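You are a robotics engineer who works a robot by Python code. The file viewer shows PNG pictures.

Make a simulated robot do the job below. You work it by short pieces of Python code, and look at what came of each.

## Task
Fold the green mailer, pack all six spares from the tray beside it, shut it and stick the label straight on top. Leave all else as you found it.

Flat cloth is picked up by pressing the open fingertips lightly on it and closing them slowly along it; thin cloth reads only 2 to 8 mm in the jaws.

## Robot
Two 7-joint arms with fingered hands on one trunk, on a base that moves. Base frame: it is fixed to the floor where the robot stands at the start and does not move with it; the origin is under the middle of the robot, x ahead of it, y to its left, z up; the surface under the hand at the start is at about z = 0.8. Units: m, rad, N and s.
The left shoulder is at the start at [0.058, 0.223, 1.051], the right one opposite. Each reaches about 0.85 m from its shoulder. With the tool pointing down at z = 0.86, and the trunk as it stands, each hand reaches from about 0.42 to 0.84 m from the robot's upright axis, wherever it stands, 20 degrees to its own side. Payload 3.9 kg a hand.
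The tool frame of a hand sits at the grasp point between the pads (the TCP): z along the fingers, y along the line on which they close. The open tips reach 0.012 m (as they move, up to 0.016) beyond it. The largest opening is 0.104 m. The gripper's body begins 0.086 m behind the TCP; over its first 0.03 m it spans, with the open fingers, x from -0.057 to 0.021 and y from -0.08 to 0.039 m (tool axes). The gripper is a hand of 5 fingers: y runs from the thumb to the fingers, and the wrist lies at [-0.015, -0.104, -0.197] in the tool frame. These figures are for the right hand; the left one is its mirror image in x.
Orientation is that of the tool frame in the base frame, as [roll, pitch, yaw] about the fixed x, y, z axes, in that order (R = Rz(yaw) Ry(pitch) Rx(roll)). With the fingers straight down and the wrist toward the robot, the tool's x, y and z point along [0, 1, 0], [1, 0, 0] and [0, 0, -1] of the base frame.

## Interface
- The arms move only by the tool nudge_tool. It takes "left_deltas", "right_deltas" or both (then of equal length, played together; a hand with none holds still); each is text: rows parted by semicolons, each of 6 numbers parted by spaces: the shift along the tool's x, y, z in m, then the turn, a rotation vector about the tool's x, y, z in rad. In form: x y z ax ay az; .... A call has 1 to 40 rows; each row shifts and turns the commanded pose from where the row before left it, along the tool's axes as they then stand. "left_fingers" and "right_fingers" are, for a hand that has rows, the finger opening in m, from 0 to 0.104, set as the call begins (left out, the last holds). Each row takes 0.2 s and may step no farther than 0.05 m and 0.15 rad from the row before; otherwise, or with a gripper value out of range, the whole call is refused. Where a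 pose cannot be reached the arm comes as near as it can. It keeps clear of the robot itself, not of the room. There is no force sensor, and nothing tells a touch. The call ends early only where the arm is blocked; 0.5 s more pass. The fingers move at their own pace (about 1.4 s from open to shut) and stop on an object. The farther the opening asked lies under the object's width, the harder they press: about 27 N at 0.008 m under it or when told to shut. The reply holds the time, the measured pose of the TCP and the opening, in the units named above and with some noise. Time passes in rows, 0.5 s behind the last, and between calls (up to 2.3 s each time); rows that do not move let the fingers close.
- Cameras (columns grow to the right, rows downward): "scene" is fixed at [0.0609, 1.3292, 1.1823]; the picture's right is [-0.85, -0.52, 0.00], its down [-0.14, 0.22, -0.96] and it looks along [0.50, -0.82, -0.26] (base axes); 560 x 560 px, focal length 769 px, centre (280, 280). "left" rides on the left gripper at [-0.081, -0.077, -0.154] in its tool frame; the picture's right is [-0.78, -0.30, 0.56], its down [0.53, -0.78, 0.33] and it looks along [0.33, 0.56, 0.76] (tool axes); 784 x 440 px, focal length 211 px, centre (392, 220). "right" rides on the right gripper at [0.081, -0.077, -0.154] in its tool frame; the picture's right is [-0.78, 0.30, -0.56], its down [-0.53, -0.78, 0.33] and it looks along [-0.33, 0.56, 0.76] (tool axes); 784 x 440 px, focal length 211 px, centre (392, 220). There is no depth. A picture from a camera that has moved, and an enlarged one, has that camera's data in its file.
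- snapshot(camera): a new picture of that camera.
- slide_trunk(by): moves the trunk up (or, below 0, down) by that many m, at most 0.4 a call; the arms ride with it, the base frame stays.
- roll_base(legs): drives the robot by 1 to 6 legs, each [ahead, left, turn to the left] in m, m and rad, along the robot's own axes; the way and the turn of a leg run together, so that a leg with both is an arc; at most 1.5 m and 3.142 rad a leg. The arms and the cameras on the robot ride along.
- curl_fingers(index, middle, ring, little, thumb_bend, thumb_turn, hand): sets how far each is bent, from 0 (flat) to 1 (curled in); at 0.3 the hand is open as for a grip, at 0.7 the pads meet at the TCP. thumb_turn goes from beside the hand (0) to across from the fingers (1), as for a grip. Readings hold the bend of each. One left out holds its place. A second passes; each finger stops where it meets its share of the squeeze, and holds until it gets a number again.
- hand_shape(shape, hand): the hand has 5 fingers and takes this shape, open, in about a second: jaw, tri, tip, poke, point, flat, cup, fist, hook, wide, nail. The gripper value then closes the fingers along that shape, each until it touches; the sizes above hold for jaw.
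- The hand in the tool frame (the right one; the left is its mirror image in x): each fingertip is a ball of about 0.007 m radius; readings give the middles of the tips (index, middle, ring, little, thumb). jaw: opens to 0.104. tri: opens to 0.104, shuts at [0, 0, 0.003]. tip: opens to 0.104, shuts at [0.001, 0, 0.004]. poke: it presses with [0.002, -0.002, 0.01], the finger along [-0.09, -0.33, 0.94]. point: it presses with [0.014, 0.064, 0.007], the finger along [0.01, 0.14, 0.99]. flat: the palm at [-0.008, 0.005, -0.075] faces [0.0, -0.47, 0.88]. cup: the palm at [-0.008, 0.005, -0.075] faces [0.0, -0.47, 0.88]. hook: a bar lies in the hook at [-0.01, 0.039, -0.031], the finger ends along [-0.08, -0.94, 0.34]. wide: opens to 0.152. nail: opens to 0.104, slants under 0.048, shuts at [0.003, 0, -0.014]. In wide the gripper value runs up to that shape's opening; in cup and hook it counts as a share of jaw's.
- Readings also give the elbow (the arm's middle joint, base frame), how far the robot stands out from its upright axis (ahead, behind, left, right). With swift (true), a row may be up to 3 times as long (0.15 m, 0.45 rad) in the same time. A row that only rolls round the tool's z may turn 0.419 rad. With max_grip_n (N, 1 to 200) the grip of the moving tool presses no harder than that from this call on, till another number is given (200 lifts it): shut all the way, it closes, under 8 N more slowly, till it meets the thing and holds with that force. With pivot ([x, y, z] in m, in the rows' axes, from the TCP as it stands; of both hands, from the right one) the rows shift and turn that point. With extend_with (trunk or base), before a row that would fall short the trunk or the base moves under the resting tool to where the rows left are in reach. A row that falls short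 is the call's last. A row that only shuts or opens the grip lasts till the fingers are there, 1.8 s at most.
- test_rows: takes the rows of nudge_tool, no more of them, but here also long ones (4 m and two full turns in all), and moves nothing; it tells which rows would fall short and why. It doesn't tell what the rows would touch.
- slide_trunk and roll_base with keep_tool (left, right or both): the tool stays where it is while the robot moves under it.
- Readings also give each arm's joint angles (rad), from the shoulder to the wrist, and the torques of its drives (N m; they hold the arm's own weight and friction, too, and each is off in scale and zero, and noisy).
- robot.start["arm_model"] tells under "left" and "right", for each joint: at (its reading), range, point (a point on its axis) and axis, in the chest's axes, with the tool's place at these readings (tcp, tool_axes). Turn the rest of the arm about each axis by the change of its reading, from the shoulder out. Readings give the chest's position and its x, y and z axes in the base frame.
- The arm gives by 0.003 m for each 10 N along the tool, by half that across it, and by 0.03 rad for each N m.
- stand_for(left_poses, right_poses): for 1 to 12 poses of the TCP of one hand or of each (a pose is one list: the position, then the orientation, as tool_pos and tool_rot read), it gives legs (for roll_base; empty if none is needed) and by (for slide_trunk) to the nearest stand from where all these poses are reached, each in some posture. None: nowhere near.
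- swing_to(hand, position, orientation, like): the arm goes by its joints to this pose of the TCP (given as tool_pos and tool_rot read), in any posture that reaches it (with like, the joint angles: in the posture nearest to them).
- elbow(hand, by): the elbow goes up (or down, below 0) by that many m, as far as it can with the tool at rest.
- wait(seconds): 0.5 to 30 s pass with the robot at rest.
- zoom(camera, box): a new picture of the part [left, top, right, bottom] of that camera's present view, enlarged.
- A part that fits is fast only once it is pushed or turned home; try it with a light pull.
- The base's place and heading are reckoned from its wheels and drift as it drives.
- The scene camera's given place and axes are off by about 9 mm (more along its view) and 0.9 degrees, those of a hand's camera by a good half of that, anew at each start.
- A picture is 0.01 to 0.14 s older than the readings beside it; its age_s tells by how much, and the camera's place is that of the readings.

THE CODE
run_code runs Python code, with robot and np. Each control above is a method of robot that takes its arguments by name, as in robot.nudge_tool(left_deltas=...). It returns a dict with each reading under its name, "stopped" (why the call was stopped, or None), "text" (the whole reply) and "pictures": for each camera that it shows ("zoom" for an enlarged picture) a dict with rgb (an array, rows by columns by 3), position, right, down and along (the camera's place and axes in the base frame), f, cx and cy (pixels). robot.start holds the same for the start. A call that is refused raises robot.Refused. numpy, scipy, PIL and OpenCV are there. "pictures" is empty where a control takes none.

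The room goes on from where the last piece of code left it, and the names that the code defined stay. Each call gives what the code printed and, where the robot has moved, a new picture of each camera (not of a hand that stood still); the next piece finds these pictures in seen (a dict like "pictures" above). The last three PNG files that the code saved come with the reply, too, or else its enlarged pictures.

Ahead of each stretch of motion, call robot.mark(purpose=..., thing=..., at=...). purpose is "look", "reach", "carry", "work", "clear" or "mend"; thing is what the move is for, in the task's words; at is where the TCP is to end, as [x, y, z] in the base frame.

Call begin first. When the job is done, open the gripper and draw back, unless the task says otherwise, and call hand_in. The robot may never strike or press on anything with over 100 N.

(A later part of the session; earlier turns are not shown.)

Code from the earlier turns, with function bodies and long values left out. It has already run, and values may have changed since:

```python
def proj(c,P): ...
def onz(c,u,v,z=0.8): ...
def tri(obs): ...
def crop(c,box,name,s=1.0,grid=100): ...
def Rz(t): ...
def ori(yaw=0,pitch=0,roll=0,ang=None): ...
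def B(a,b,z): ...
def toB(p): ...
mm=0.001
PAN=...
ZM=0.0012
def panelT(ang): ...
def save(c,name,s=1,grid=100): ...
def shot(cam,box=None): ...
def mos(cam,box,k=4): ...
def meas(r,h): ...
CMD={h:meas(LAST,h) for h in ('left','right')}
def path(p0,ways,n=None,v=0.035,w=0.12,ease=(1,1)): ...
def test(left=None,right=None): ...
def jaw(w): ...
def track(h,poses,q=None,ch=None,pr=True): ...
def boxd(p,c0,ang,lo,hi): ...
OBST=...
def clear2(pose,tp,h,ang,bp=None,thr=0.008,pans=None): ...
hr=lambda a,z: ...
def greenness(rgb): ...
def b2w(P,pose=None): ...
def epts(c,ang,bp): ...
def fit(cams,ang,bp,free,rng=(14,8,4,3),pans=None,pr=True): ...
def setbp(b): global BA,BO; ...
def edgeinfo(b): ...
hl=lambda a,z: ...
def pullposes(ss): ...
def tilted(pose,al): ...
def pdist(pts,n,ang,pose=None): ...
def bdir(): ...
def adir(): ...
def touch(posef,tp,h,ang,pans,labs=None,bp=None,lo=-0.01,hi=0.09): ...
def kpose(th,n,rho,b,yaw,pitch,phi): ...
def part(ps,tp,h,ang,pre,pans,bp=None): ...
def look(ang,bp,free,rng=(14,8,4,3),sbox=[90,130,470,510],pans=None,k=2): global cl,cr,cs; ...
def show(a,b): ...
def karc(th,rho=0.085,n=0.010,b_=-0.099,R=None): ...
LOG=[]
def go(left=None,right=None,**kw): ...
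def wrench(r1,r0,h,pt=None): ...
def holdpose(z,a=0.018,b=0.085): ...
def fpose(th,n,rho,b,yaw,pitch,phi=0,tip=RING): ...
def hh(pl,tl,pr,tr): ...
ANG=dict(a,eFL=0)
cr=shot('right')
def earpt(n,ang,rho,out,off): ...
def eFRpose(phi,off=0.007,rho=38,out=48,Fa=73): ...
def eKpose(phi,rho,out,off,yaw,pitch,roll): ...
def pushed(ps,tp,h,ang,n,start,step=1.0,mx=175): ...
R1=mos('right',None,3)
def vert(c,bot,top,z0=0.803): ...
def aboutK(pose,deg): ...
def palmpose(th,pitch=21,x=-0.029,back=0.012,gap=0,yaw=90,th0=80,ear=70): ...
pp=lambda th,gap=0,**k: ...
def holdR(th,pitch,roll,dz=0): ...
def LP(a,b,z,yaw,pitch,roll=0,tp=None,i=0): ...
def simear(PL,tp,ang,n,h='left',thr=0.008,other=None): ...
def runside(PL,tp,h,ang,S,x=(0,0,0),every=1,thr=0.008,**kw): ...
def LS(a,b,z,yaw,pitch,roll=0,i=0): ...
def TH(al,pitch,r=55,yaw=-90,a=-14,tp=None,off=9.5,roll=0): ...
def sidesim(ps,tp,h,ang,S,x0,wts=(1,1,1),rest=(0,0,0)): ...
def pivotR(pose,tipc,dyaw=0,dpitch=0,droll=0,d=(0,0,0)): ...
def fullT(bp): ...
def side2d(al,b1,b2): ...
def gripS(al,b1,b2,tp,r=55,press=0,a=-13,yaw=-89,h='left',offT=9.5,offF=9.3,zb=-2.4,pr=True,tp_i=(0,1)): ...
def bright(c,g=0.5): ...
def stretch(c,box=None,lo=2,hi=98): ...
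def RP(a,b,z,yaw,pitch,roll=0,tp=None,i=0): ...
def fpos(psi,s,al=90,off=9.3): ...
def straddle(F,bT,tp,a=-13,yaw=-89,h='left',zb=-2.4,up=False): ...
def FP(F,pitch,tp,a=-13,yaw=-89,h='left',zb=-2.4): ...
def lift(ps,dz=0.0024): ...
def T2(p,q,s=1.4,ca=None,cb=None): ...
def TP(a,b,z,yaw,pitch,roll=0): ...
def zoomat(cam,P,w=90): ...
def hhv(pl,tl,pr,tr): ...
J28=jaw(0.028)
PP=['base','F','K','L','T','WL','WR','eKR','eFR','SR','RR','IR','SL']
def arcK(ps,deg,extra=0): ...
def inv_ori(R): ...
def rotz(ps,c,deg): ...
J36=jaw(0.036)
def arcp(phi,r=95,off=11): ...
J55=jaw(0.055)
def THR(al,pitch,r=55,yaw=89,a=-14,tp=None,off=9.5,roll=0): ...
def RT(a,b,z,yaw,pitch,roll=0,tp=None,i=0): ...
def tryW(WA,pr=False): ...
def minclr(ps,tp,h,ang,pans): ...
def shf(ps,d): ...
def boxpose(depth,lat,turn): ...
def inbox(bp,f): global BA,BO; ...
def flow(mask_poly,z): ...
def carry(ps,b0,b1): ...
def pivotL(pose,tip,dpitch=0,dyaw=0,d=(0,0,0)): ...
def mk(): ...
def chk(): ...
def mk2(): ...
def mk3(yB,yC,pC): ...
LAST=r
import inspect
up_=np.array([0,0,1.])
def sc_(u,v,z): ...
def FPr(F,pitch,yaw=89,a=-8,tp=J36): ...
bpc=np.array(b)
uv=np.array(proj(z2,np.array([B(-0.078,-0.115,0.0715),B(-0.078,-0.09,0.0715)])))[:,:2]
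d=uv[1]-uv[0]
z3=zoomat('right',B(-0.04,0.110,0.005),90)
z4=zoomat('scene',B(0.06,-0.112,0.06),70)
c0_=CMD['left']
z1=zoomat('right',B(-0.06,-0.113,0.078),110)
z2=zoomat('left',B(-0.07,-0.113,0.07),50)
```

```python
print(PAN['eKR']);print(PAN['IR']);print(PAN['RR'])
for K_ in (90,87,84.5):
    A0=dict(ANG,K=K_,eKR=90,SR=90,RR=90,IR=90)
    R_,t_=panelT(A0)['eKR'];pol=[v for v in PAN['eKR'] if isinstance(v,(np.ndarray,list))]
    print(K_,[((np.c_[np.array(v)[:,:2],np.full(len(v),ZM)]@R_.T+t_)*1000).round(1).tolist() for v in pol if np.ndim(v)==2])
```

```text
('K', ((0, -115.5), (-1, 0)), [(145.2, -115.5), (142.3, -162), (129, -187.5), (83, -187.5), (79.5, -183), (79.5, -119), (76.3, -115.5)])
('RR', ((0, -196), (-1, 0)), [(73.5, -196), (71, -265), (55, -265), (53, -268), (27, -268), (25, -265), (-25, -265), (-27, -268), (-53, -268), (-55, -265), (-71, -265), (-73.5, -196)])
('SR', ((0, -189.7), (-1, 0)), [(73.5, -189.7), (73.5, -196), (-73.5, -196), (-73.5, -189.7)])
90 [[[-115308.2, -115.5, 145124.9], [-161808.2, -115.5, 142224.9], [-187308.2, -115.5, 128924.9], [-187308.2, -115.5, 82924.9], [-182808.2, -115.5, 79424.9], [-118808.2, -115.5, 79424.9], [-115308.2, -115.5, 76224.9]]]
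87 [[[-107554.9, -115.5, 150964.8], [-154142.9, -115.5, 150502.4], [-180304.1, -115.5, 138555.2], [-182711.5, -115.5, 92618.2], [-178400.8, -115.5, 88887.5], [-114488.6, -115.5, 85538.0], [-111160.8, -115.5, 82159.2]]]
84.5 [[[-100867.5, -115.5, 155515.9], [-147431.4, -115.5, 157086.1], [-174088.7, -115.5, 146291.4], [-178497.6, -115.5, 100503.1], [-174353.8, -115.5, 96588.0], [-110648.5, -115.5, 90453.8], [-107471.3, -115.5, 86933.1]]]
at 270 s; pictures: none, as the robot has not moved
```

```python
bpc=np.array([0.5752,0.474,-0.573]);setbp(bpc);ANG.update(F=88.5,K=84.6,SR=90,RR=80,IR=100)
J30=jaw(0.03) if False else J28+(J36-J28)*0.25
mL=meas(LAST,'left')
c0_=CMD['right'];print(toB(c0_[0])*1000,inv_ori(c0_[1]))
ways=[shf(c0_,up_*0.04+adir()*0.001),TP(-10,-120,98,92,6),TP(5,-178,100,93,22),RP(38,-186,60,95,40,0,J30,0),RP(98,-170,54,97,42,0,J30,0),RP(99,-104,54,97,42,0,J30,0)]
PRr=path(c0_,ways,v=0.032,w=0.13);print(len(PRr))
psh=RP(84,-104,54,97,42,0,J30,0)
for ps in path(c0_,ways,n=30)+[psh]: print((toB(ps[0]+ps[1]@J30[0])*1000).round(0),clear2(ps,J30,'right',ANG,thr=0.008,pans=PP),hh(mL,J36,ps,J30))
test(right=PRr+[psh]);qq=track('right',PRr+[psh])
```

```text
[ -12.6327 -119.9611   16.    ] [92.  1.  0.]
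13
[-19. -98.  19.] ['base:middle3+ 8.0', 'eFR:index3+ 7.8', 'IR:index3- 4.6'] middle2-palm 15
[-19. -98.  30.] ['eFR:index3+ 7.8', 'IR:index3- 4.6'] ring3-index1 16
[-18. -98.  44.] ['eFR:index3+ 7.8', 'IR:index3- 4.6'] ring3-index1 16
[-18. -98.  58.] ['eFR:index3+ 7.8', 'IR:index3- 4.6'] ring2-index1 17
[-18. -98.  76.] ['RR:index3- 6.5', 'IR:index3- 5.1'] ring2-index2 19
[-17. -98.  91.] [] ring2-index2 22
[-17. -99.  97.] [] middle2-index3 23
[ -16. -104.   99.] [] middle2-index3 25
[ -14. -114.  100.] [] middle2-index3 30
[ -12. -126.  102.] [] middle2-index3 38
[  -9. -139.  103.] [] index2-index3 47
[  -5. -150.  104.] [] index2-index3 56
[  -1. -158.  105.] [] index2-index3 64
[   4. -165.  102.] [] index3-index3 71
[   9. -170.   95.] [] index3-index3 77
[  15. -175.   86.] [] index3-index3 83
[  21. -179.   76.] [] index3-index2 89
[  27. -182.   68.] [] index3-index2 96
[  34. -185.   62.] [] index3-index2 103
[  42. -186.   59.] [] index3-index2 110
[  54. -185.   57.] [] index3-index2 119
[  69. -181.   56.] [] index3-index2 131
[  84. -176.   54.] [] index3-index2 142
[  96. -171.   54.] [] index3-index2 151
[ 103. -165.   54.] [] index3-index2 156
[ 107. -154.   54.] [] middle3-index2 156
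[ 107. -140.   54.] [] middle3-index2 152
[ 105. -124.   54.] [] middle3-index2 146
[ 101. -110.   54.] [] middle3-index2 141
[  99. -104.   54.] ['K:index2- 6.0', 'L:index2- 5.5', 'WR:index1- 5.2'] ring3-index2 138
[  84. -104.   54.] ['K:index2- -8.5', 'L:index2- -8.4', 'WR:index1- -9.4', 'eKR:index2+ -0.7', 'SR:index2+ 2.4', 'RR:index2- 2.8', 'IR:index2- 2.5'] middle3-index2 123
every row is in reach
right fingertips at the last pose, as now bent (base frame): [[0.586, 0.336, 0.85], [0.601, 0.328, 0.851], [0.615, 0.32, 0.854], [0.625, 0.304, 0.861], [0.584, 0.317, 0.837]]
right ik err 0.0000 margin 0.12 q [ 1.1   0.48 -1.27  0.92 -0.41  0.74  1.41] elbow [0.23 0.04 1.  ] wrist [0.51 0.13 0.92]
at 270 s; pictures: scene
```

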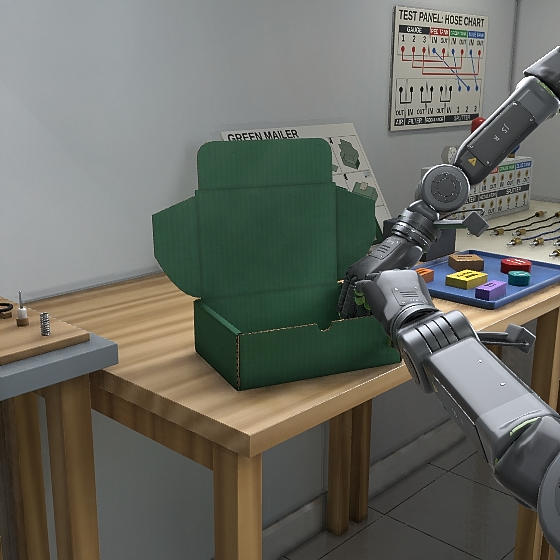

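```python
PRr=[c0_]+path(c0_,ways,v=0.032,w=0.13)
robot.mark(purpose="reach",thing="back wall of the green mailer",at=PRr[-1][0].tolist())
go(right=PRr,right_fingers=0.03,max_grip_n=200)
a,b=look(ANG,bpc,['x','y','th','F','K'],pans=['F','K','L','T','WL','WR','SR','SL']);print(a,b)
z2=zoomat('left',B(-0.07,-0.113,0.07),50);save(bright(z2,0.6),'a.png',1.3)
```

```text
t 275.4 stopped None
left B [ -74.8 -101.6   61.3] err mm [ 1.9 -1.4 17.8] rot [-0.033  0.001 -0.003] w 0.0349 q [ 0.35  0.65 -0.73  1.88  1.08 -0.09 -0.4 ] el [0.11 0.82 0.9 ]
   bend [0.56, 0.56, 0.56, 0.56, 0.57, 1.0] tipsB [[-59.1, -111.9, 77.6], [-53.7, -96.2, 79.0], [-52.0, -80.8, 81.3], [-54.8, -62.4, 90.7], [-87.8, -96.3, 39.0]]
right B [ 107.1 -123.6   42.9] err mm [-0.1 -1.9  0.7] rot [-0.004  0.001 -0.001] w 0.0297 q [ 1.12  0.45 -1.27  0.82 -0.4   0.81  1.39] el [0.24 0.05 1.01]
   bend [0.58, 0.58, 0.59, 0.58, 0.58, 1.0] tipsB [[99.1, -105.4, 54.4], [116.3, -104.0, 54.6], [131.9, -103.7, 57.1], [148.3, -107.6, 68.7], [108.7, -138.2, 25.2]]
EXTRA ["right joints allow a turn about the tool's z of: [3.491, -0.349]"]
fit {'x': 0.5751, 'y': 0.4729, 'th': -0.573, 'F': 87.2, 'K': 84.9} n 728 inl 416 med 0.75
centre depth 124.8 lateral -210.3 turn vs table -21.0
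{'K': np.float64(84.90322650087066), 'WR': 12, 'L': 0, 'T': np.float64(0.11630386238499771), 'F': np.float64(87.21940598931012), 'eFL': 90, 'eFR': 90, 'eKR': 90, 'eKL': 90, 'SL': 90, 'RL': 86, 'IL': 94, 'SR': 90, 'RR': 80, 'IR': 100} [ 0.5751  0.4729 -0.573 ]
at 276 s; pictures: scene, right, b.png, c.png, a.png
```

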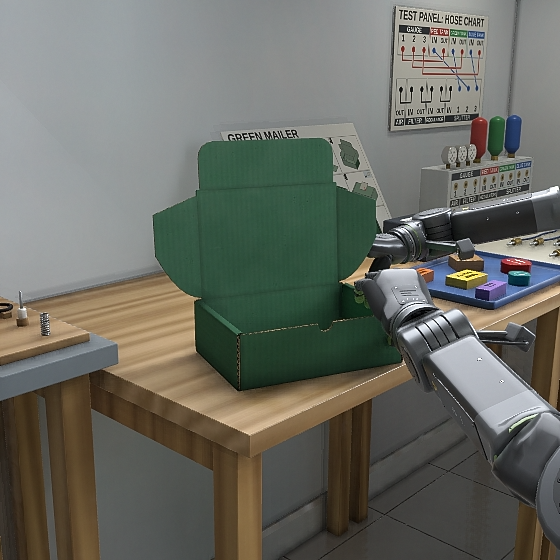

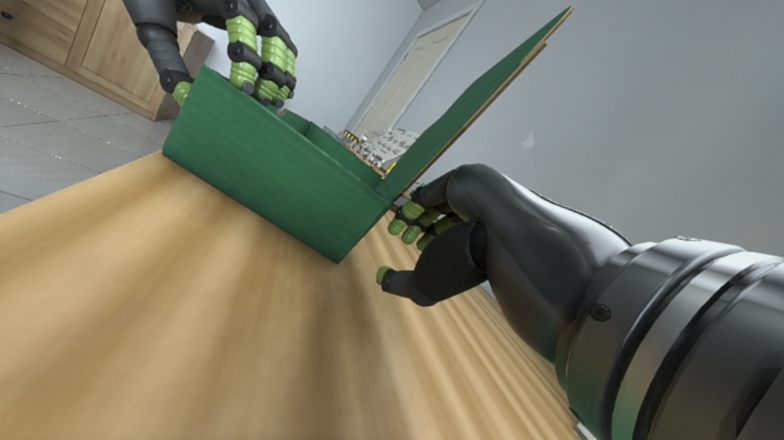

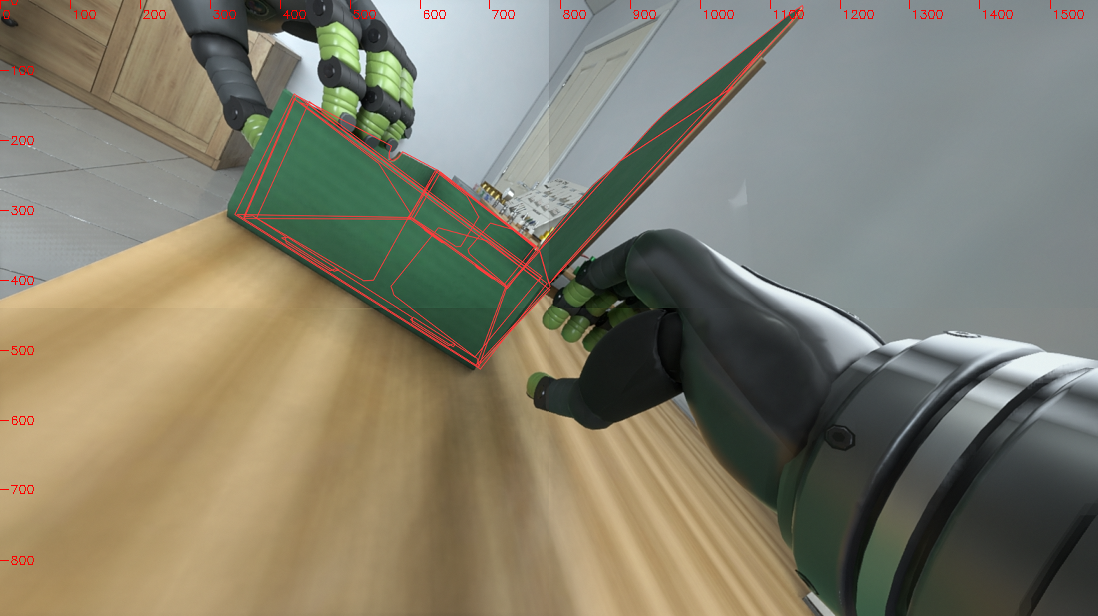

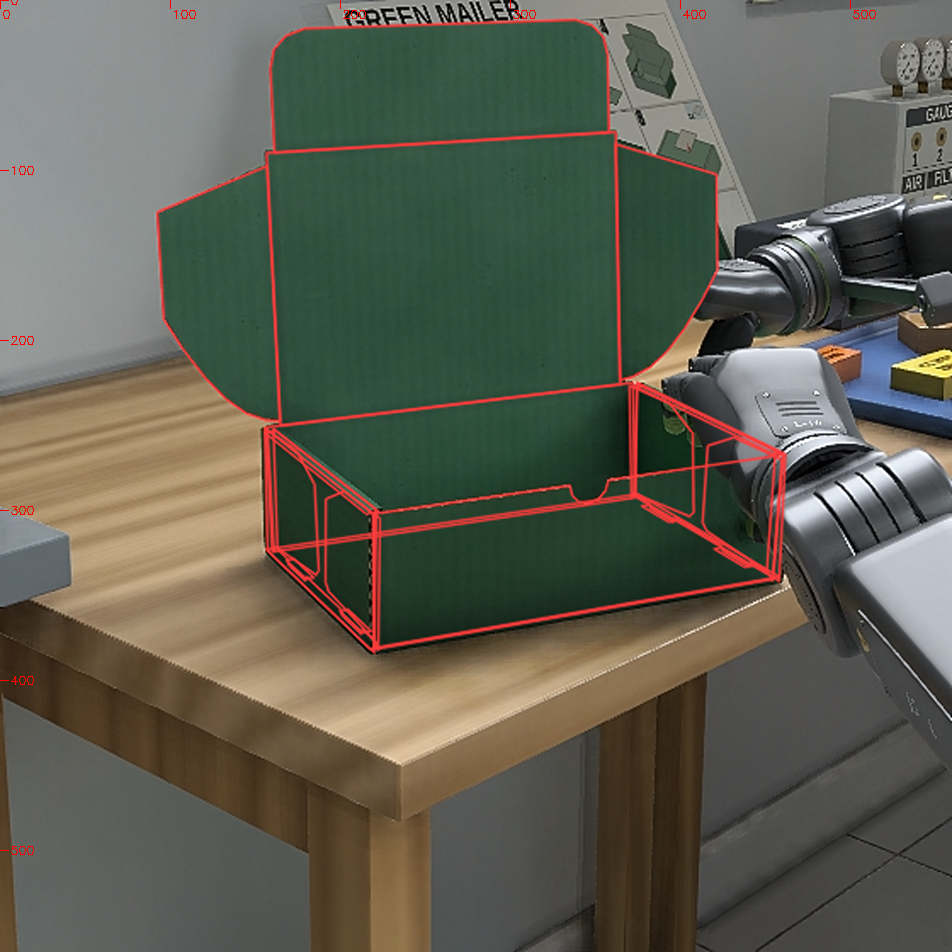

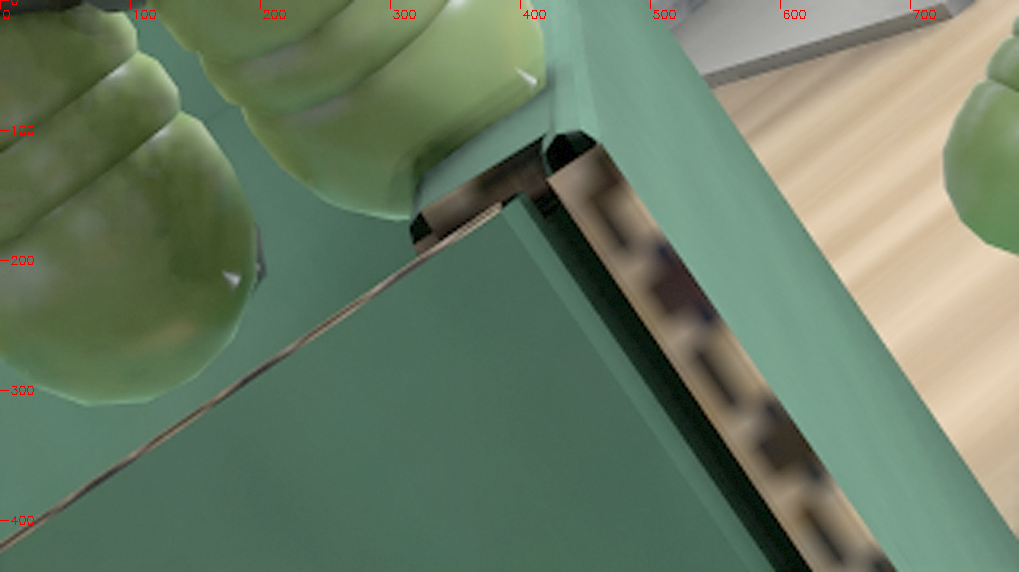

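```python
c0_=CMD['right'];l0_=CMD['left']
PRr=[shf(c0_,-adir()*d) for d in (0.005,0.009,0.012,0.015,0.015)]
PL=[shf(l0_,up_*d) for d in (0.003,0.006,0.006,0.006,0.006)]
robot.mark(purpose="work",thing="back wall of the green mailer (tabs into slots)",at=PRr[-1][0].tolist())
go(left=PL,right=PRr)
a,b=look(ANG,bpc,['x','y','th','F','K','L','WR'],pans=['F','K','L','T','WL','WR','SR','SL']);print(a,b)
z2=zoomat('left',B(-0.07,-0.113,0.07),50);save(bright(z2,0.6),'a.png',1.3)
print(LAST['right_joint torques'],LOG[-2]['right_joint torques'])
```

```text
t 276.7 stopped None
left B [ -75.2 -101.6   62.5] err mm [ 1.4 -1.5 13. ] rot [-0.024 -0.002 -0.001] w 0.0341 q [ 0.34  0.64 -0.7   1.89  1.06 -0.13 -0.39] el [0.11 0.82 0.89]
   bend [0.58, 0.56, 0.56, 0.56, 0.57, 1.0] tipsB [[-59.7, -112.1, 77.7], [-53.9, -96.4, 80.0], [-52.1, -81.0, 82.3], [-54.8, -62.6, 91.8], [-87.6, -97.7, 40.0]]
right B [  93.9 -124.    42.8] err mm [ 1.7 -2.3  0.6] rot [-0.002  0.001  0.007] w 0.0298 q [ 1.1   0.49 -1.27  0.93 -0.41  0.74  1.41] el [0.23 0.04 1.  ]
   bend [0.59, 0.58, 0.59, 0.58, 0.58, 1.0] tipsB [[87.2, -105.5, 54.6], [103.3, -104.5, 54.4], [118.9, -104.2, 56.8], [135.3, -108.2, 68.4], [95.4, -138.7, 25.1]]
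EXTRA ["left joints allow a turn about the tool's z of: [0.0, -0.698]", "right joints allow a turn about the tool's z of: [3.665, -0.524]"]
fit {'x': 0.5745, 'y': 0.4736, 'th': -0.5703, 'F': 87.8, 'K': 87.0, 'L': 1.5, 'WR': 15.8} n 803 inl 482 med 0.69
centre depth 124.2 lateral -209.8 turn vs table -20.8
{'K': np.float64(87.03771799982542), 'WR': np.float64(15.793894745180799), 'L': np.float64(1.4689700226381515), 'T': np.float64(0.11630386238499771), 'F': np.float64(87.83979246804395), 'eFL': 90, 'eFR': 90, 'eKR': 90, 'eKL': 90, 'SL': 90, 'RL': 86, 'IL': 94, 'SR': 90, 'RR': 80, 'IR': 100} [ 0.5745  0.4736 -0.5703]
[17.59, -0.25, 5.4, 4.7, 0.59, 1.16, -0.03] [20.46, 0.51, 6.37, 3.18, 0.74, 0.24, 0.01]
at 277 s; pictures: scene, right, b.png, c.png, a.png
```

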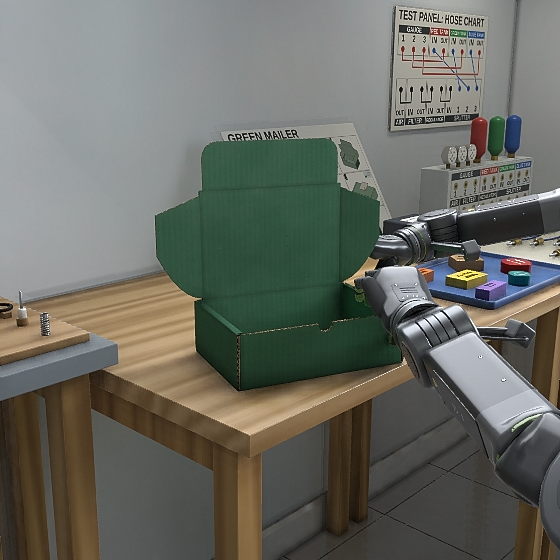

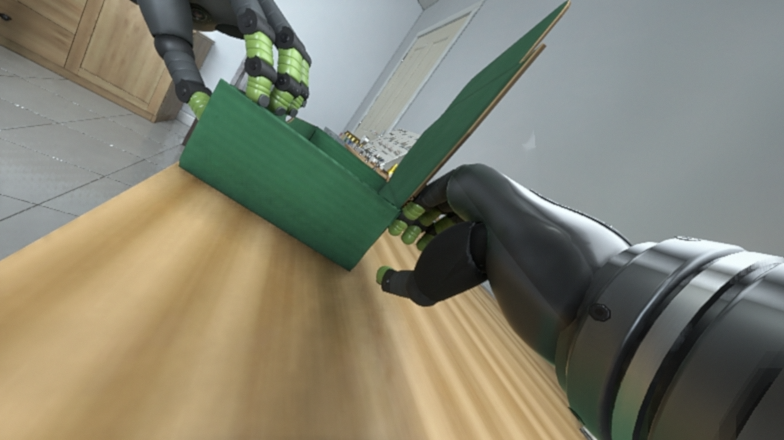

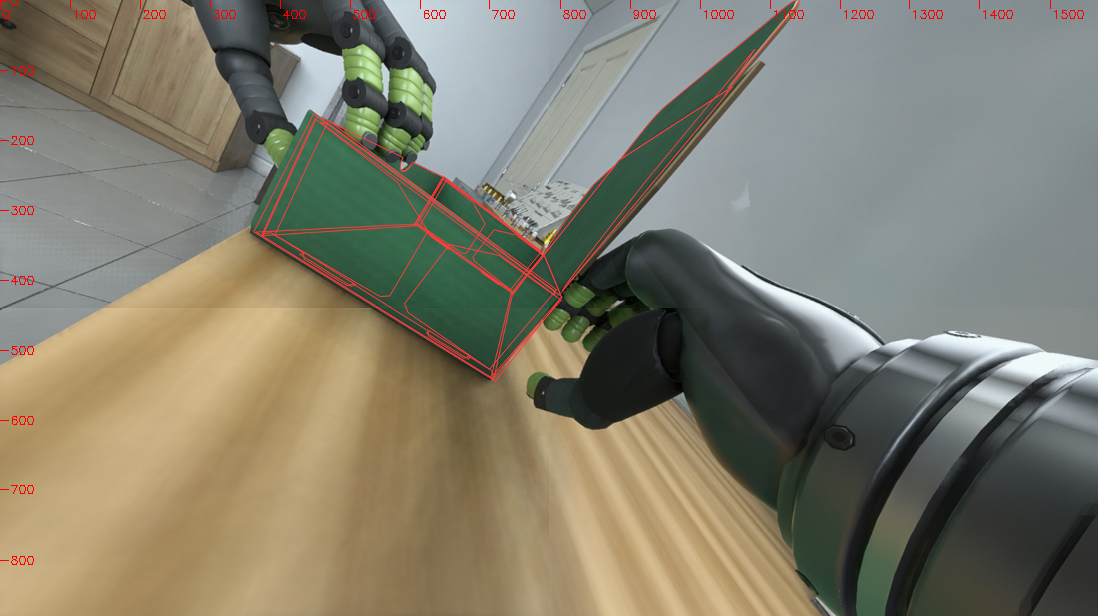

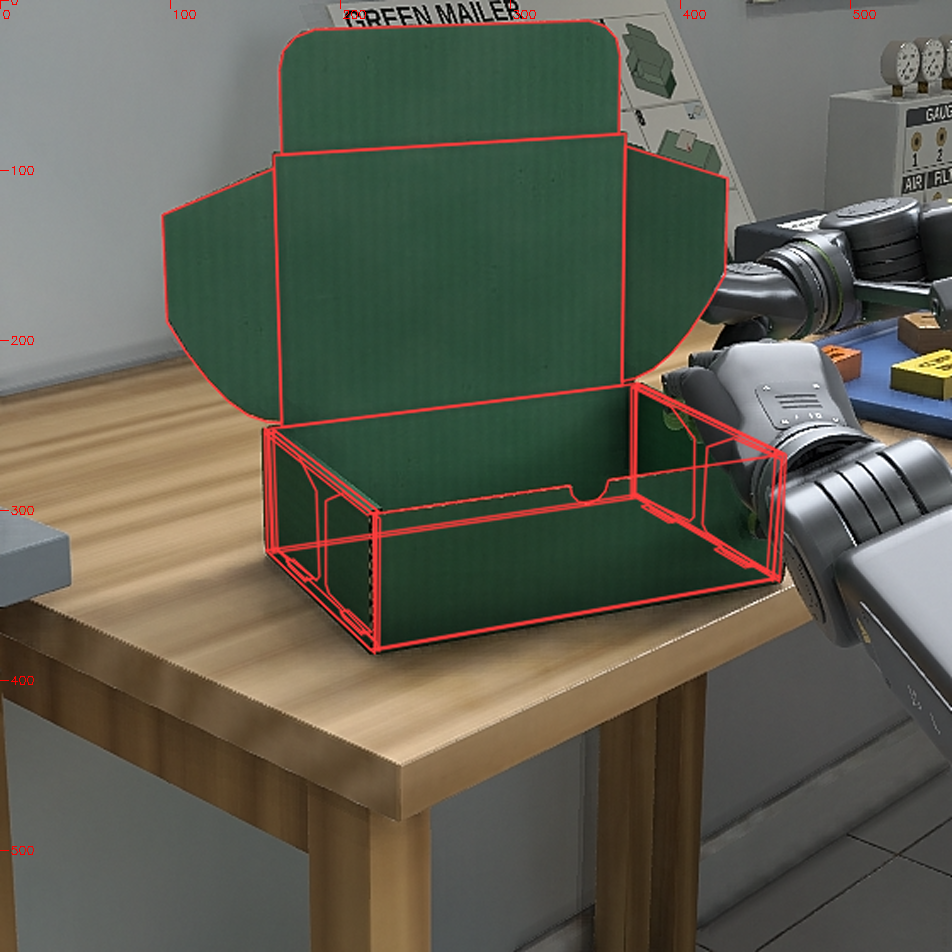

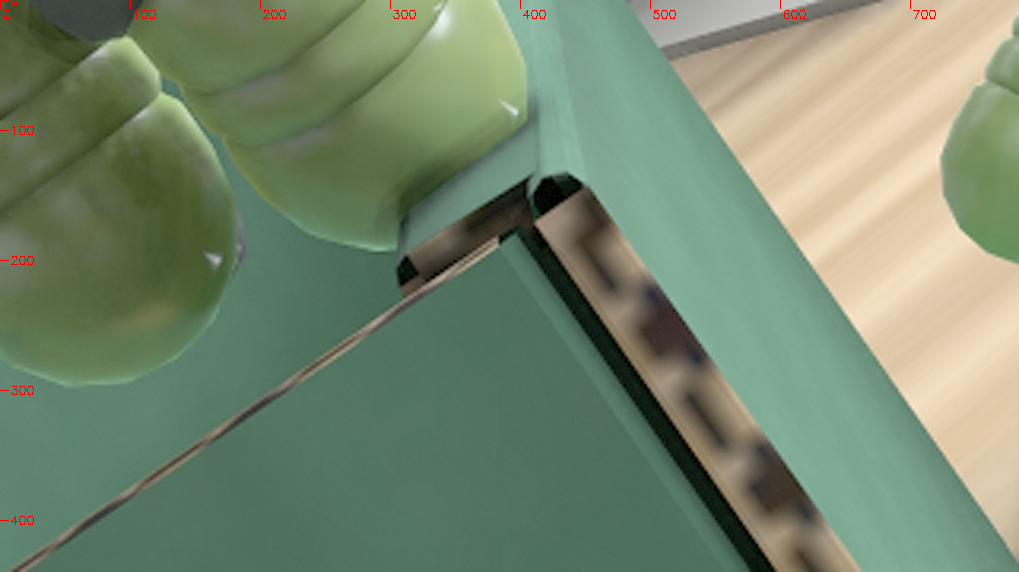

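```python
ANG.update(RR=88,IR=92,WR=14,K=85,F=88)
bpc=np.array(b);setbp(bpc)
S1=shot('scene',[400,215,560,375]);save(bright(S1,0.8),'a.png',1.8)
L5=zoomat('left',np.array([0.52,-0.03,0.82]),240);save(bright(L5,0.8),'b.png',1.4)
print(type(R1),[k for k in R1.keys()] if isinstance(R1,dict) else None)
for nm_ in ('R1','R2','L2','L3','L4','La'):
    c_=globals()[nm_]
    if isinstance(c_,dict): print(nm_,np.round(c_['position'],3),c_['rgb'].shape,np.round(proj(c_,np.array([0.5,-0.05,0.82])),0))
```

```text
<class 'dict'> ['position', 'right', 'down', 'along', 'f', 'cx', 'cy', 'age_s', 'rgb']
R1 [0.386 0.022 0.925] (1320, 2352, 3) [1417. 2015.]
R2 [ 0.459 -0.01   0.968] (1320, 2352, 3) [ 719. 1445.]
L2 [0.454 0.494 0.953] (440, 784, 3) [440.  45.]
L3 [0.48  0.614 0.971] (880, 1568, 3) [604. 182.]
L4 [0.421 0.377 0.968] (880, 1568, 3) [648. 267.]
La [0.415 0.419 0.972] (880, 1568, 3) [602. 326.]
at 277 s; pictures: a.png, b.png
```

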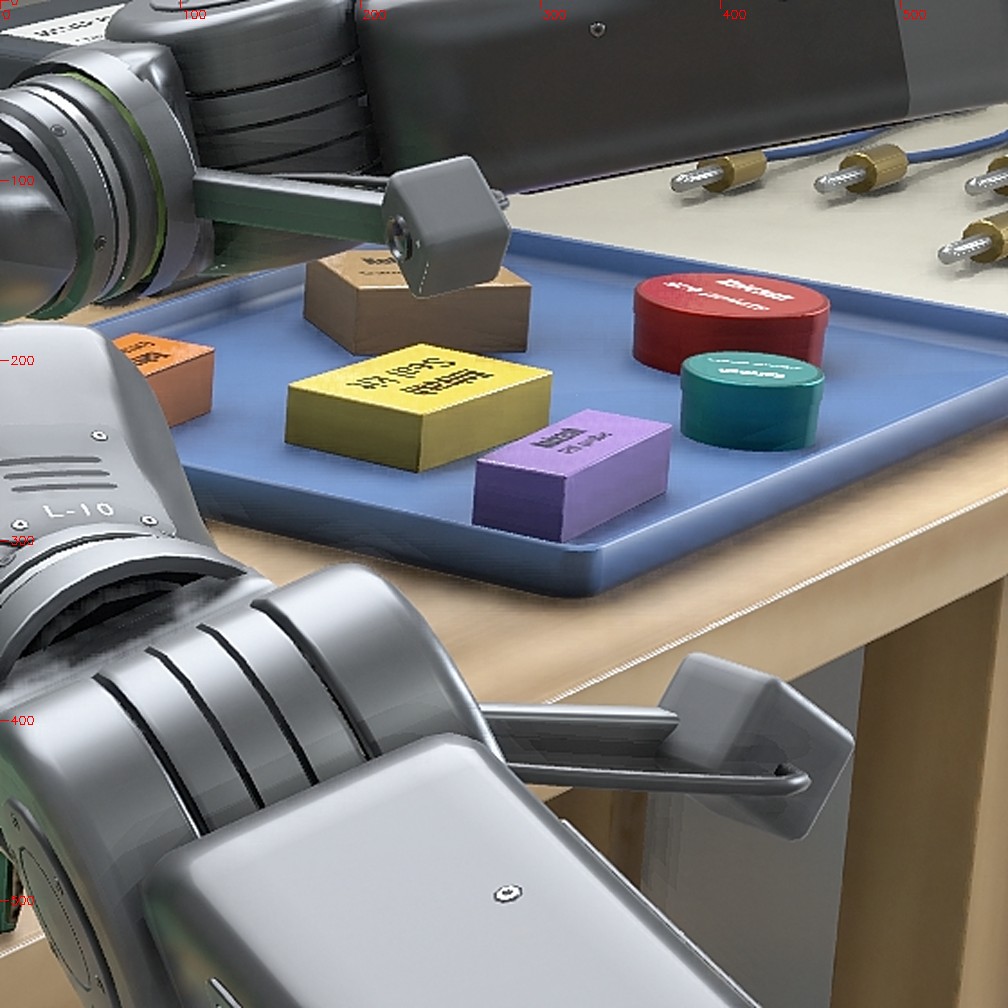

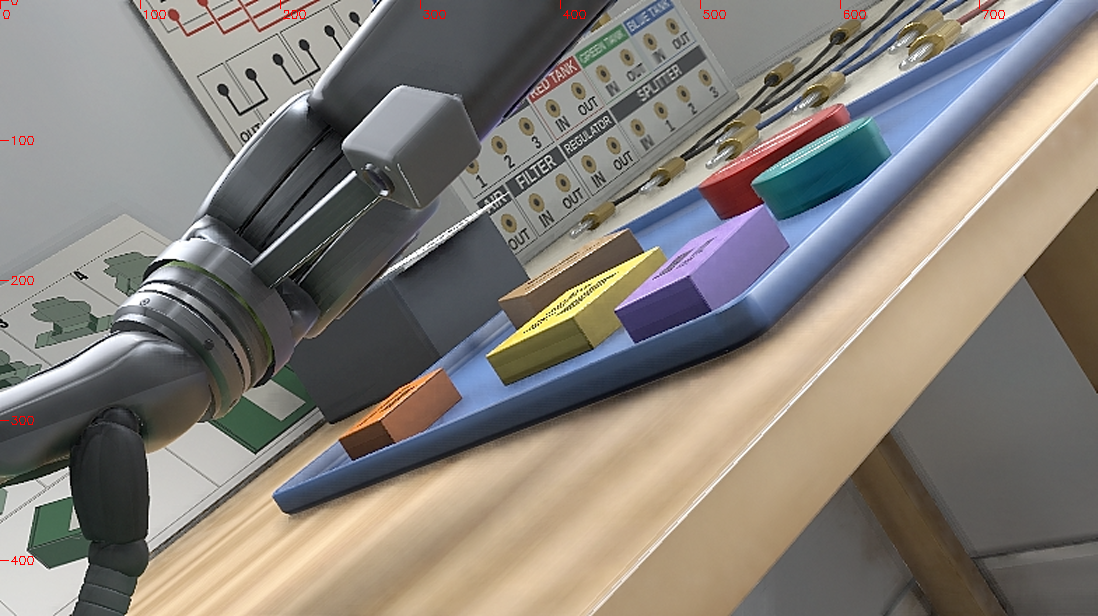

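```python
def T2_(s,l): 
    p,e=tri([(S1,s[0]/1.8,s[1]/1.8),(L5,l[0]/1.4,l[1]/1.4)]);return p,e
for n,s,l in [('pur nl',(475,456),(615,312)),('pur nr',(565,476),(688,274)),('pur fr',(671,422),(765,204)),('pur nr bot',(560,540),(712,311)),('pur fr bot',(667,488),(790,244)),('pur nl bot',(473,526),(634,341)),
              ('yel nl',(287,382),(486,355)),('yel nr',(420,405),(568,316)),('yel fr',(552,372),(659,247)),('yel nl bot',(285,442),(505,385)),('yel nr bot',(417,471),(591,351)),
              ('or fr',(215,348),(442,369)),('or fr bot',(213,409),(462,399)),('br l',(306,263),(498,301)),('br r',(531,284),(629,229)),('teal',(752,372),(812,152)),('red',(731,295),(774,145))]:
    p,e=T2_(s,l);print(n,np.round(p,4),np.round(e[0]*1000,1))
for n,pp_ in dict(pur=[(475,456),(565,476),(671,422),(585,409)],yel=[(287,382),(420,405),(552,372),(422,344)],br=[(306,263),(355,289),(531,284)]).items():
    P_=np.array([onz(S1,u/1.8,v/1.8,0.825) for u,v in pp_]);print(n,P_.round(4).tolist(),np.round(np.linalg.norm(np.diff(P_,axis=0),axis=1)*1000))
```

```text
pur nl [0.4599 0.0715 0.8223] 0.5
pur nr [0.4292 0.0909 0.8262] 0.3
pur fr [0.4252 0.0057 0.8224] 0.1
pur nr bot [0.4218 0.115  0.8157] 0.0
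pur fr bot [0.4241 0.0091 0.8043] 0.4
pur nl bot [0.4422 0.1221 0.8184] 0.8
yel nl [0.5304 0.024  0.8226] 0.2
yel nr [0.489  0.0326 0.8233] 1.1
yel fr [ 0.4718 -0.0342  0.8214] 0.6
yel nl bot [0.5277 0.0301 0.8065] 0.2
yel nr bot [0.4856 0.0414 0.8066] 1.0
or fr [0.5592 0.0075 0.8246] 0.9
or fr bot [0.5582 0.009  0.8063] 1.2
br l [ 0.5718 -0.1052  0.8272] 0.4
br r [ 0.5073 -0.1245  0.8248] 0.8
teal [ 0.4218 -0.0638  0.8223] 0.2
red [ 0.452  -0.1539  0.8227] 0.8
pur [[0.4567, 0.0801, 0.825], [0.4302, 0.0863, 0.825], [0.4224, 0.0155, 0.825], [0.4467, 0.0148, 0.825]] [27. 71. 24.]
yel [[0.5274, 0.0323, 0.825], [0.487, 0.0362, 0.825], [0.4673, -0.0209, 0.825], [0.5097, -0.0322, 0.825]] [41. 60. 44.]
br [[0.575, -0.1134, 0.825], [0.55, -0.0881, 0.825], [0.5066, -0.1248, 0.825]] [36. 57.]
at 277 s; pictures: none, as the robot has not moved
```

```python
def WP(x,y,z,yaw,pitch=0,roll=0): return (np.array([x,y,z]),ori(yaw,pitch,roll,ang=0.0))
print(OBST.keys())
r0=CMD['right'];l0=CMD['left']
hovY=WP(0.497,0.006,0.905,-17,0)
WRr=[TP(103,-150,45,97,42),TP(98,-205,62,93,38),TP(85,-290,120,65,22),hovY]
WLl=[shf(l0,up_*0.022+bdir()*0.002),TP(-81,-78,74,-12,36),TP(-80,-55,43,0,10)]
PRr=path(r0,WRr,v=0.04,w=0.13);n_=len(PRr)
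PL=path(l0,WLl,n=10);PL+=[PL[-1]]*(n_-len(PL));print(n_)
for i,(pl_,pr_) in enumerate(zip(PL,PRr)):
    tp=J30+(J55-J30)*min(1,(i+1)/3)
    print((toB(pl_[0])*1000).round(0),clear2(pl_,J36,'left',ANG,thr=0.008,pans=PP+['eFR']),'|',pr_[0].round(3),clear2(pr_,tp,'right',ANG,thr=0.01,pans=PP))
test(left=PL,right=PRr);track('right',PRr);ql=track('left',PL)
bT=boxpose(115,-360,0);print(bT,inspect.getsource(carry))
```

```text
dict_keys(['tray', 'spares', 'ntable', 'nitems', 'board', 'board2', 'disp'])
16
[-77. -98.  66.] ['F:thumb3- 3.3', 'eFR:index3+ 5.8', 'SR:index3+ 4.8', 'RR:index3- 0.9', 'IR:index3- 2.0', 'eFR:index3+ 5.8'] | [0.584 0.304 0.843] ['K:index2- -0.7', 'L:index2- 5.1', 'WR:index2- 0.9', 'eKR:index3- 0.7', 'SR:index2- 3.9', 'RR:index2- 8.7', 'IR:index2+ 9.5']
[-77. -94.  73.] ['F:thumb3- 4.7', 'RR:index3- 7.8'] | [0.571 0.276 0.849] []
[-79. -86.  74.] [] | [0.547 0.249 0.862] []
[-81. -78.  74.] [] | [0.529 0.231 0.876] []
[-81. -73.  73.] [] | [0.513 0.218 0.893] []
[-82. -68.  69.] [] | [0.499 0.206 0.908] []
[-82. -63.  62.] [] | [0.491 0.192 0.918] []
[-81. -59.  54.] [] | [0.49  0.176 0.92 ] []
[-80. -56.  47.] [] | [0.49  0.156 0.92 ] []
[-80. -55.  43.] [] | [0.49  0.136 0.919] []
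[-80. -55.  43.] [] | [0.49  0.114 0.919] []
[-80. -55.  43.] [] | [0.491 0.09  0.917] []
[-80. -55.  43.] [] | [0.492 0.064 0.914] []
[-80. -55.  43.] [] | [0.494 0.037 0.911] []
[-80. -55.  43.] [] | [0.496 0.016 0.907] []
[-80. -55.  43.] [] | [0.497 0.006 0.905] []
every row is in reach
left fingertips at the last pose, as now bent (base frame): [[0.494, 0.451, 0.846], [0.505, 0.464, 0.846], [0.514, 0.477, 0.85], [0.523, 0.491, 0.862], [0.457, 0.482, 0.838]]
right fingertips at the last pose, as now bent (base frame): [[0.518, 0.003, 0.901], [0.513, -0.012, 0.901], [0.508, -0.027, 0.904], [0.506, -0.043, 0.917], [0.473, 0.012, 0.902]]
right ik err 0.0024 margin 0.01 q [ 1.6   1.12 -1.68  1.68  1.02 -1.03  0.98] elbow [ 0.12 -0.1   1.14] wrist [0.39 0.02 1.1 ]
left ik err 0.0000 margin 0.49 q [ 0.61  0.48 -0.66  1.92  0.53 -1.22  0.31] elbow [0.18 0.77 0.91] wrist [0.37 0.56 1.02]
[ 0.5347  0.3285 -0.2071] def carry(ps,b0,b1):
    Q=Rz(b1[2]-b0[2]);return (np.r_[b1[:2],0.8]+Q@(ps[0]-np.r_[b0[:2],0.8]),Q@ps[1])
at 277 s; pictures: scene
```

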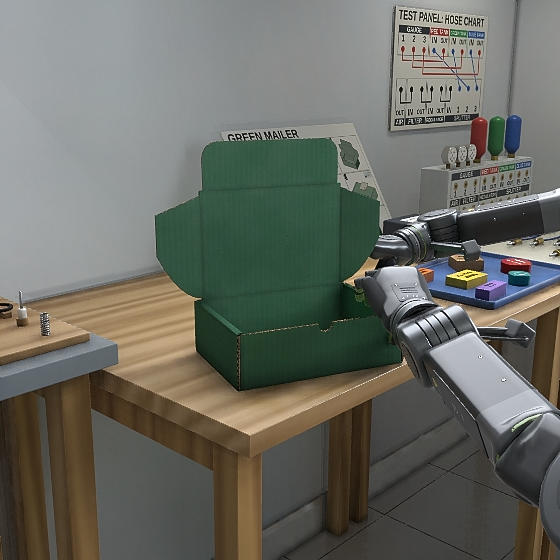

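```python
print([np.round(j['range'],2).tolist() for j in robot.start['arm_model']['right']['joints']] if 'joints' in robot.start['arm_model']['right'] else robot.start['arm_model']['right'].keys())
qh=track('right',PRr)
def inb(bp,a,b,z,yaw=0,pitch=0,roll=0):
    return (np.r_[bp[:2],0.8]+Rz(bp[2])@np.array([a,b,z])*mm,ori(yaw,pitch,roll,ang=bp[2]))
for n,ps in [('yel',WP(0.5,0.005,0.817,-17)),('red',WP(0.452,-0.15,0.817,-25)),('brown',WP(0.54,-0.115,0.817,-50)),('teal',WP(0.422,-0.06,0.817,-20)),('pur',WP(0.44,0.05,0.817,-7)),('or',WP(0.575,0.04,0.817,-10)),
             ('boxL',inb(bT,0,74,15)),('boxL up',inb(bT,0,74,115)),('boxR up',inb(bT,0,-54,115))]:
    pp_=path(hovY,[ps],n=8);print(n,end=' ');track('right',pp_,q=qh)
```

```text
dict_keys(['at', 'range', 'point', 'axis', 'slides', 'tcp', 'tool_axes'])
right ik err 0.0024 margin 0.01 q [ 1.6   1.12 -1.68  1.68  1.02 -1.03  0.98] elbow [ 0.12 -0.1   1.14] wrist [0.39 0.02 1.1 ]
yel right ik err 0.0000 margin 0.84 q [ 1.23  1.06 -1.43  1.59  0.83 -0.94  1.  ] elbow [ 0.12 -0.1   1.08] wrist [0.4  0.02 1.01]
red right ik err 0.0000 margin 0.84 q [ 1.19  1.28 -1.42  1.42  1.04 -0.76  0.76] elbow [ 0.06 -0.12  1.1 ] wrist [ 0.35 -0.12  1.01]
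brown right ik err 0.0000 margin 0.86 q [ 1.28  0.91 -1.41  1.13  0.81 -1.09  1.23] elbow [ 0.17 -0.07  1.08] wrist [ 0.46 -0.04  1.01]
teal right ik err 0.0000 margin 0.75 q [ 1.16  1.34 -1.44  1.76  0.83 -0.85  1.02] elbow [ 0.04 -0.13  1.11] wrist [ 0.32 -0.04  1.01]
pur right ik err 0.0000 margin 0.64 q [ 1.18  1.18 -1.45  1.87  0.77 -0.92  1.01] elbow [ 0.09 -0.11  1.09] wrist [0.33 0.05 1.01]
or right ik err 0.0000 margin 0.85 q [ 1.28  0.83 -1.42  1.27  0.95 -0.88  0.74] elbow [ 0.19 -0.05  1.07] wrist [0.47 0.04 1.01]
boxL right ik err 0.0000 margin 0.53 q [ 1.32  0.12 -1.54  1.26  0.64 -1.33  1.41] elbow [0.29 0.15 1.05] wrist [0.44 0.41 1.01]
boxL up right ik err 0.0000 margin 0.55 q [ 1.54  0.15 -1.55  1.36  0.85 -1.43  1.4 ] elbow [0.3  0.14 1.12] wrist [0.44 0.41 1.11]
boxR up right ik err 0.0000 margin 0.60 q [ 1.51  0.53 -1.52  1.68  0.84 -1.4   1.34] elbow [0.26 0.02 1.11] wrist [0.42 0.28 1.11]
at 277 s; pictures: none, as the robot has not moved
```

```python
WRr=[TP(103,-150,45,97,42),TP(98,-205,62,90,38),TP(85,-290,112,55,24),hovY]
PRr=path(r0,WRr,v=0.04,w=0.13);n_=len(PRr)
PL=[l0]+path(l0,WLl,n=10);PL+=[PL[-1]]*(n_-len(PL))
track('right',PRr);test(left=PL,right=PRr)
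print([c for ps in PRr[1:] for c in clear2(ps,J55,'right',ANG,thr=0.01,pans=PP)])
robot.mark(purpose="reach",thing="yellow spare in the tray; front wall of the mailer",at=hovY[0].tolist())
go(left=PL,right=PRr,right_fingers=0.052)
a,b=look(ANG,bpc,['x','y','th','F','K','L','WR'],pans=['F','K','L','T','WL','WR','SR','SL']);print(a,b)
R3=cr
save(crop(cr,[300,150,1200,880]) if False else cr,'b.png',0.7)
```

```text
right ik err 0.0000 margin 0.29 q [ 1.56  1.12 -1.61  1.68  1.   -1.05  0.97] elbow [ 0.12 -0.1   1.13] wrist [0.39 0.02 1.1 ]
every row is in reach
left fingertips at the last pose, as now bent (base frame): [[0.494, 0.451, 0.846], [0.505, 0.464, 0.846], [0.514, 0.477, 0.85], [0.523, 0.491, 0.862], [0.457, 0.482, 0.838]]
right fingertips at the last pose, as now bent (base frame): [[0.518, 0.003, 0.901], [0.513, -0.012, 0.901], [0.508, -0.027, 0.904], [0.507, -0.044, 0.917], [0.473, 0.012, 0.902]]
[]
t 281.2 stopped None
left B [-77.1 -55.7  46.7] err mm [ 2.9 -0.7  3.7] rot [ 0.001  0.002 -0.001] w 0.0352 q [ 0.53  0.35 -0.51  1.92  0.46 -1.31  0.17] el [0.17 0.73 0.88]
   bend [0.57, 0.56, 0.56, 0.56, 0.57, 1.0] tipsB [[-51.3, -62.2, 47.7], [-51.3, -44.6, 47.4], [-51.9, -29.3, 51.0], [-51.5, -12.5, 63.4], [-102.1, -56.2, 39.6]]
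right B [ 187.4 -436.3  105.2] err mm [ 0.2 -0.8  0.2] rot [ 0.001  0.004 -0.001] w 0.0506 q [ 2.04  1.04 -2.28  1.69  1.12 -0.81  1.12] el [ 0.13 -0.09  1.21]
   bend [0.5, 0.5, 0.5, 0.5, 0.51, 1.0] tipsB [[218.1, -422.2, 100.9], [222.4, -438.3, 102.2], [226.8, -453.3, 104.1], [232.6, -468.9, 116.4], [154.4, -445.0, 102.3]]
EXTRA ["left joints allow a turn about the tool's z of: [3.491, -1.571]", "right joints allow a turn about the tool's z of: [2.443, -2.094]"]
fit {'x': 0.5742, 'y': 0.4743, 'th': -0.5859, 'F': 87.0, 'K': 87.4, 'L': 1.1, 'WR': -8.6} n 455 inl 284 med 0.55
centre depth 123.6 lateral -209.2 turn vs table -21.7
{'K': np.float64(87.43899656020318), 'WR': np.float64(-8.581371929185343), 'L': np.float64(1.1095235198259426), 'T': np.float64(0.11630386238499771), 'F': np.float64(86.95673756590492), 'eFL': 90, 'eFR': 90, 'eKR': 90, 'eKL': 90, 'SL': 90, 'RL': 86, 'IL': 94, 'SR': 90, 'RR': 88, 'IR': 92} [ 0.5742  0.4743 -0.5859]
at 281 s; pictures: scene, right, left, a.png, c.png, b.png
```

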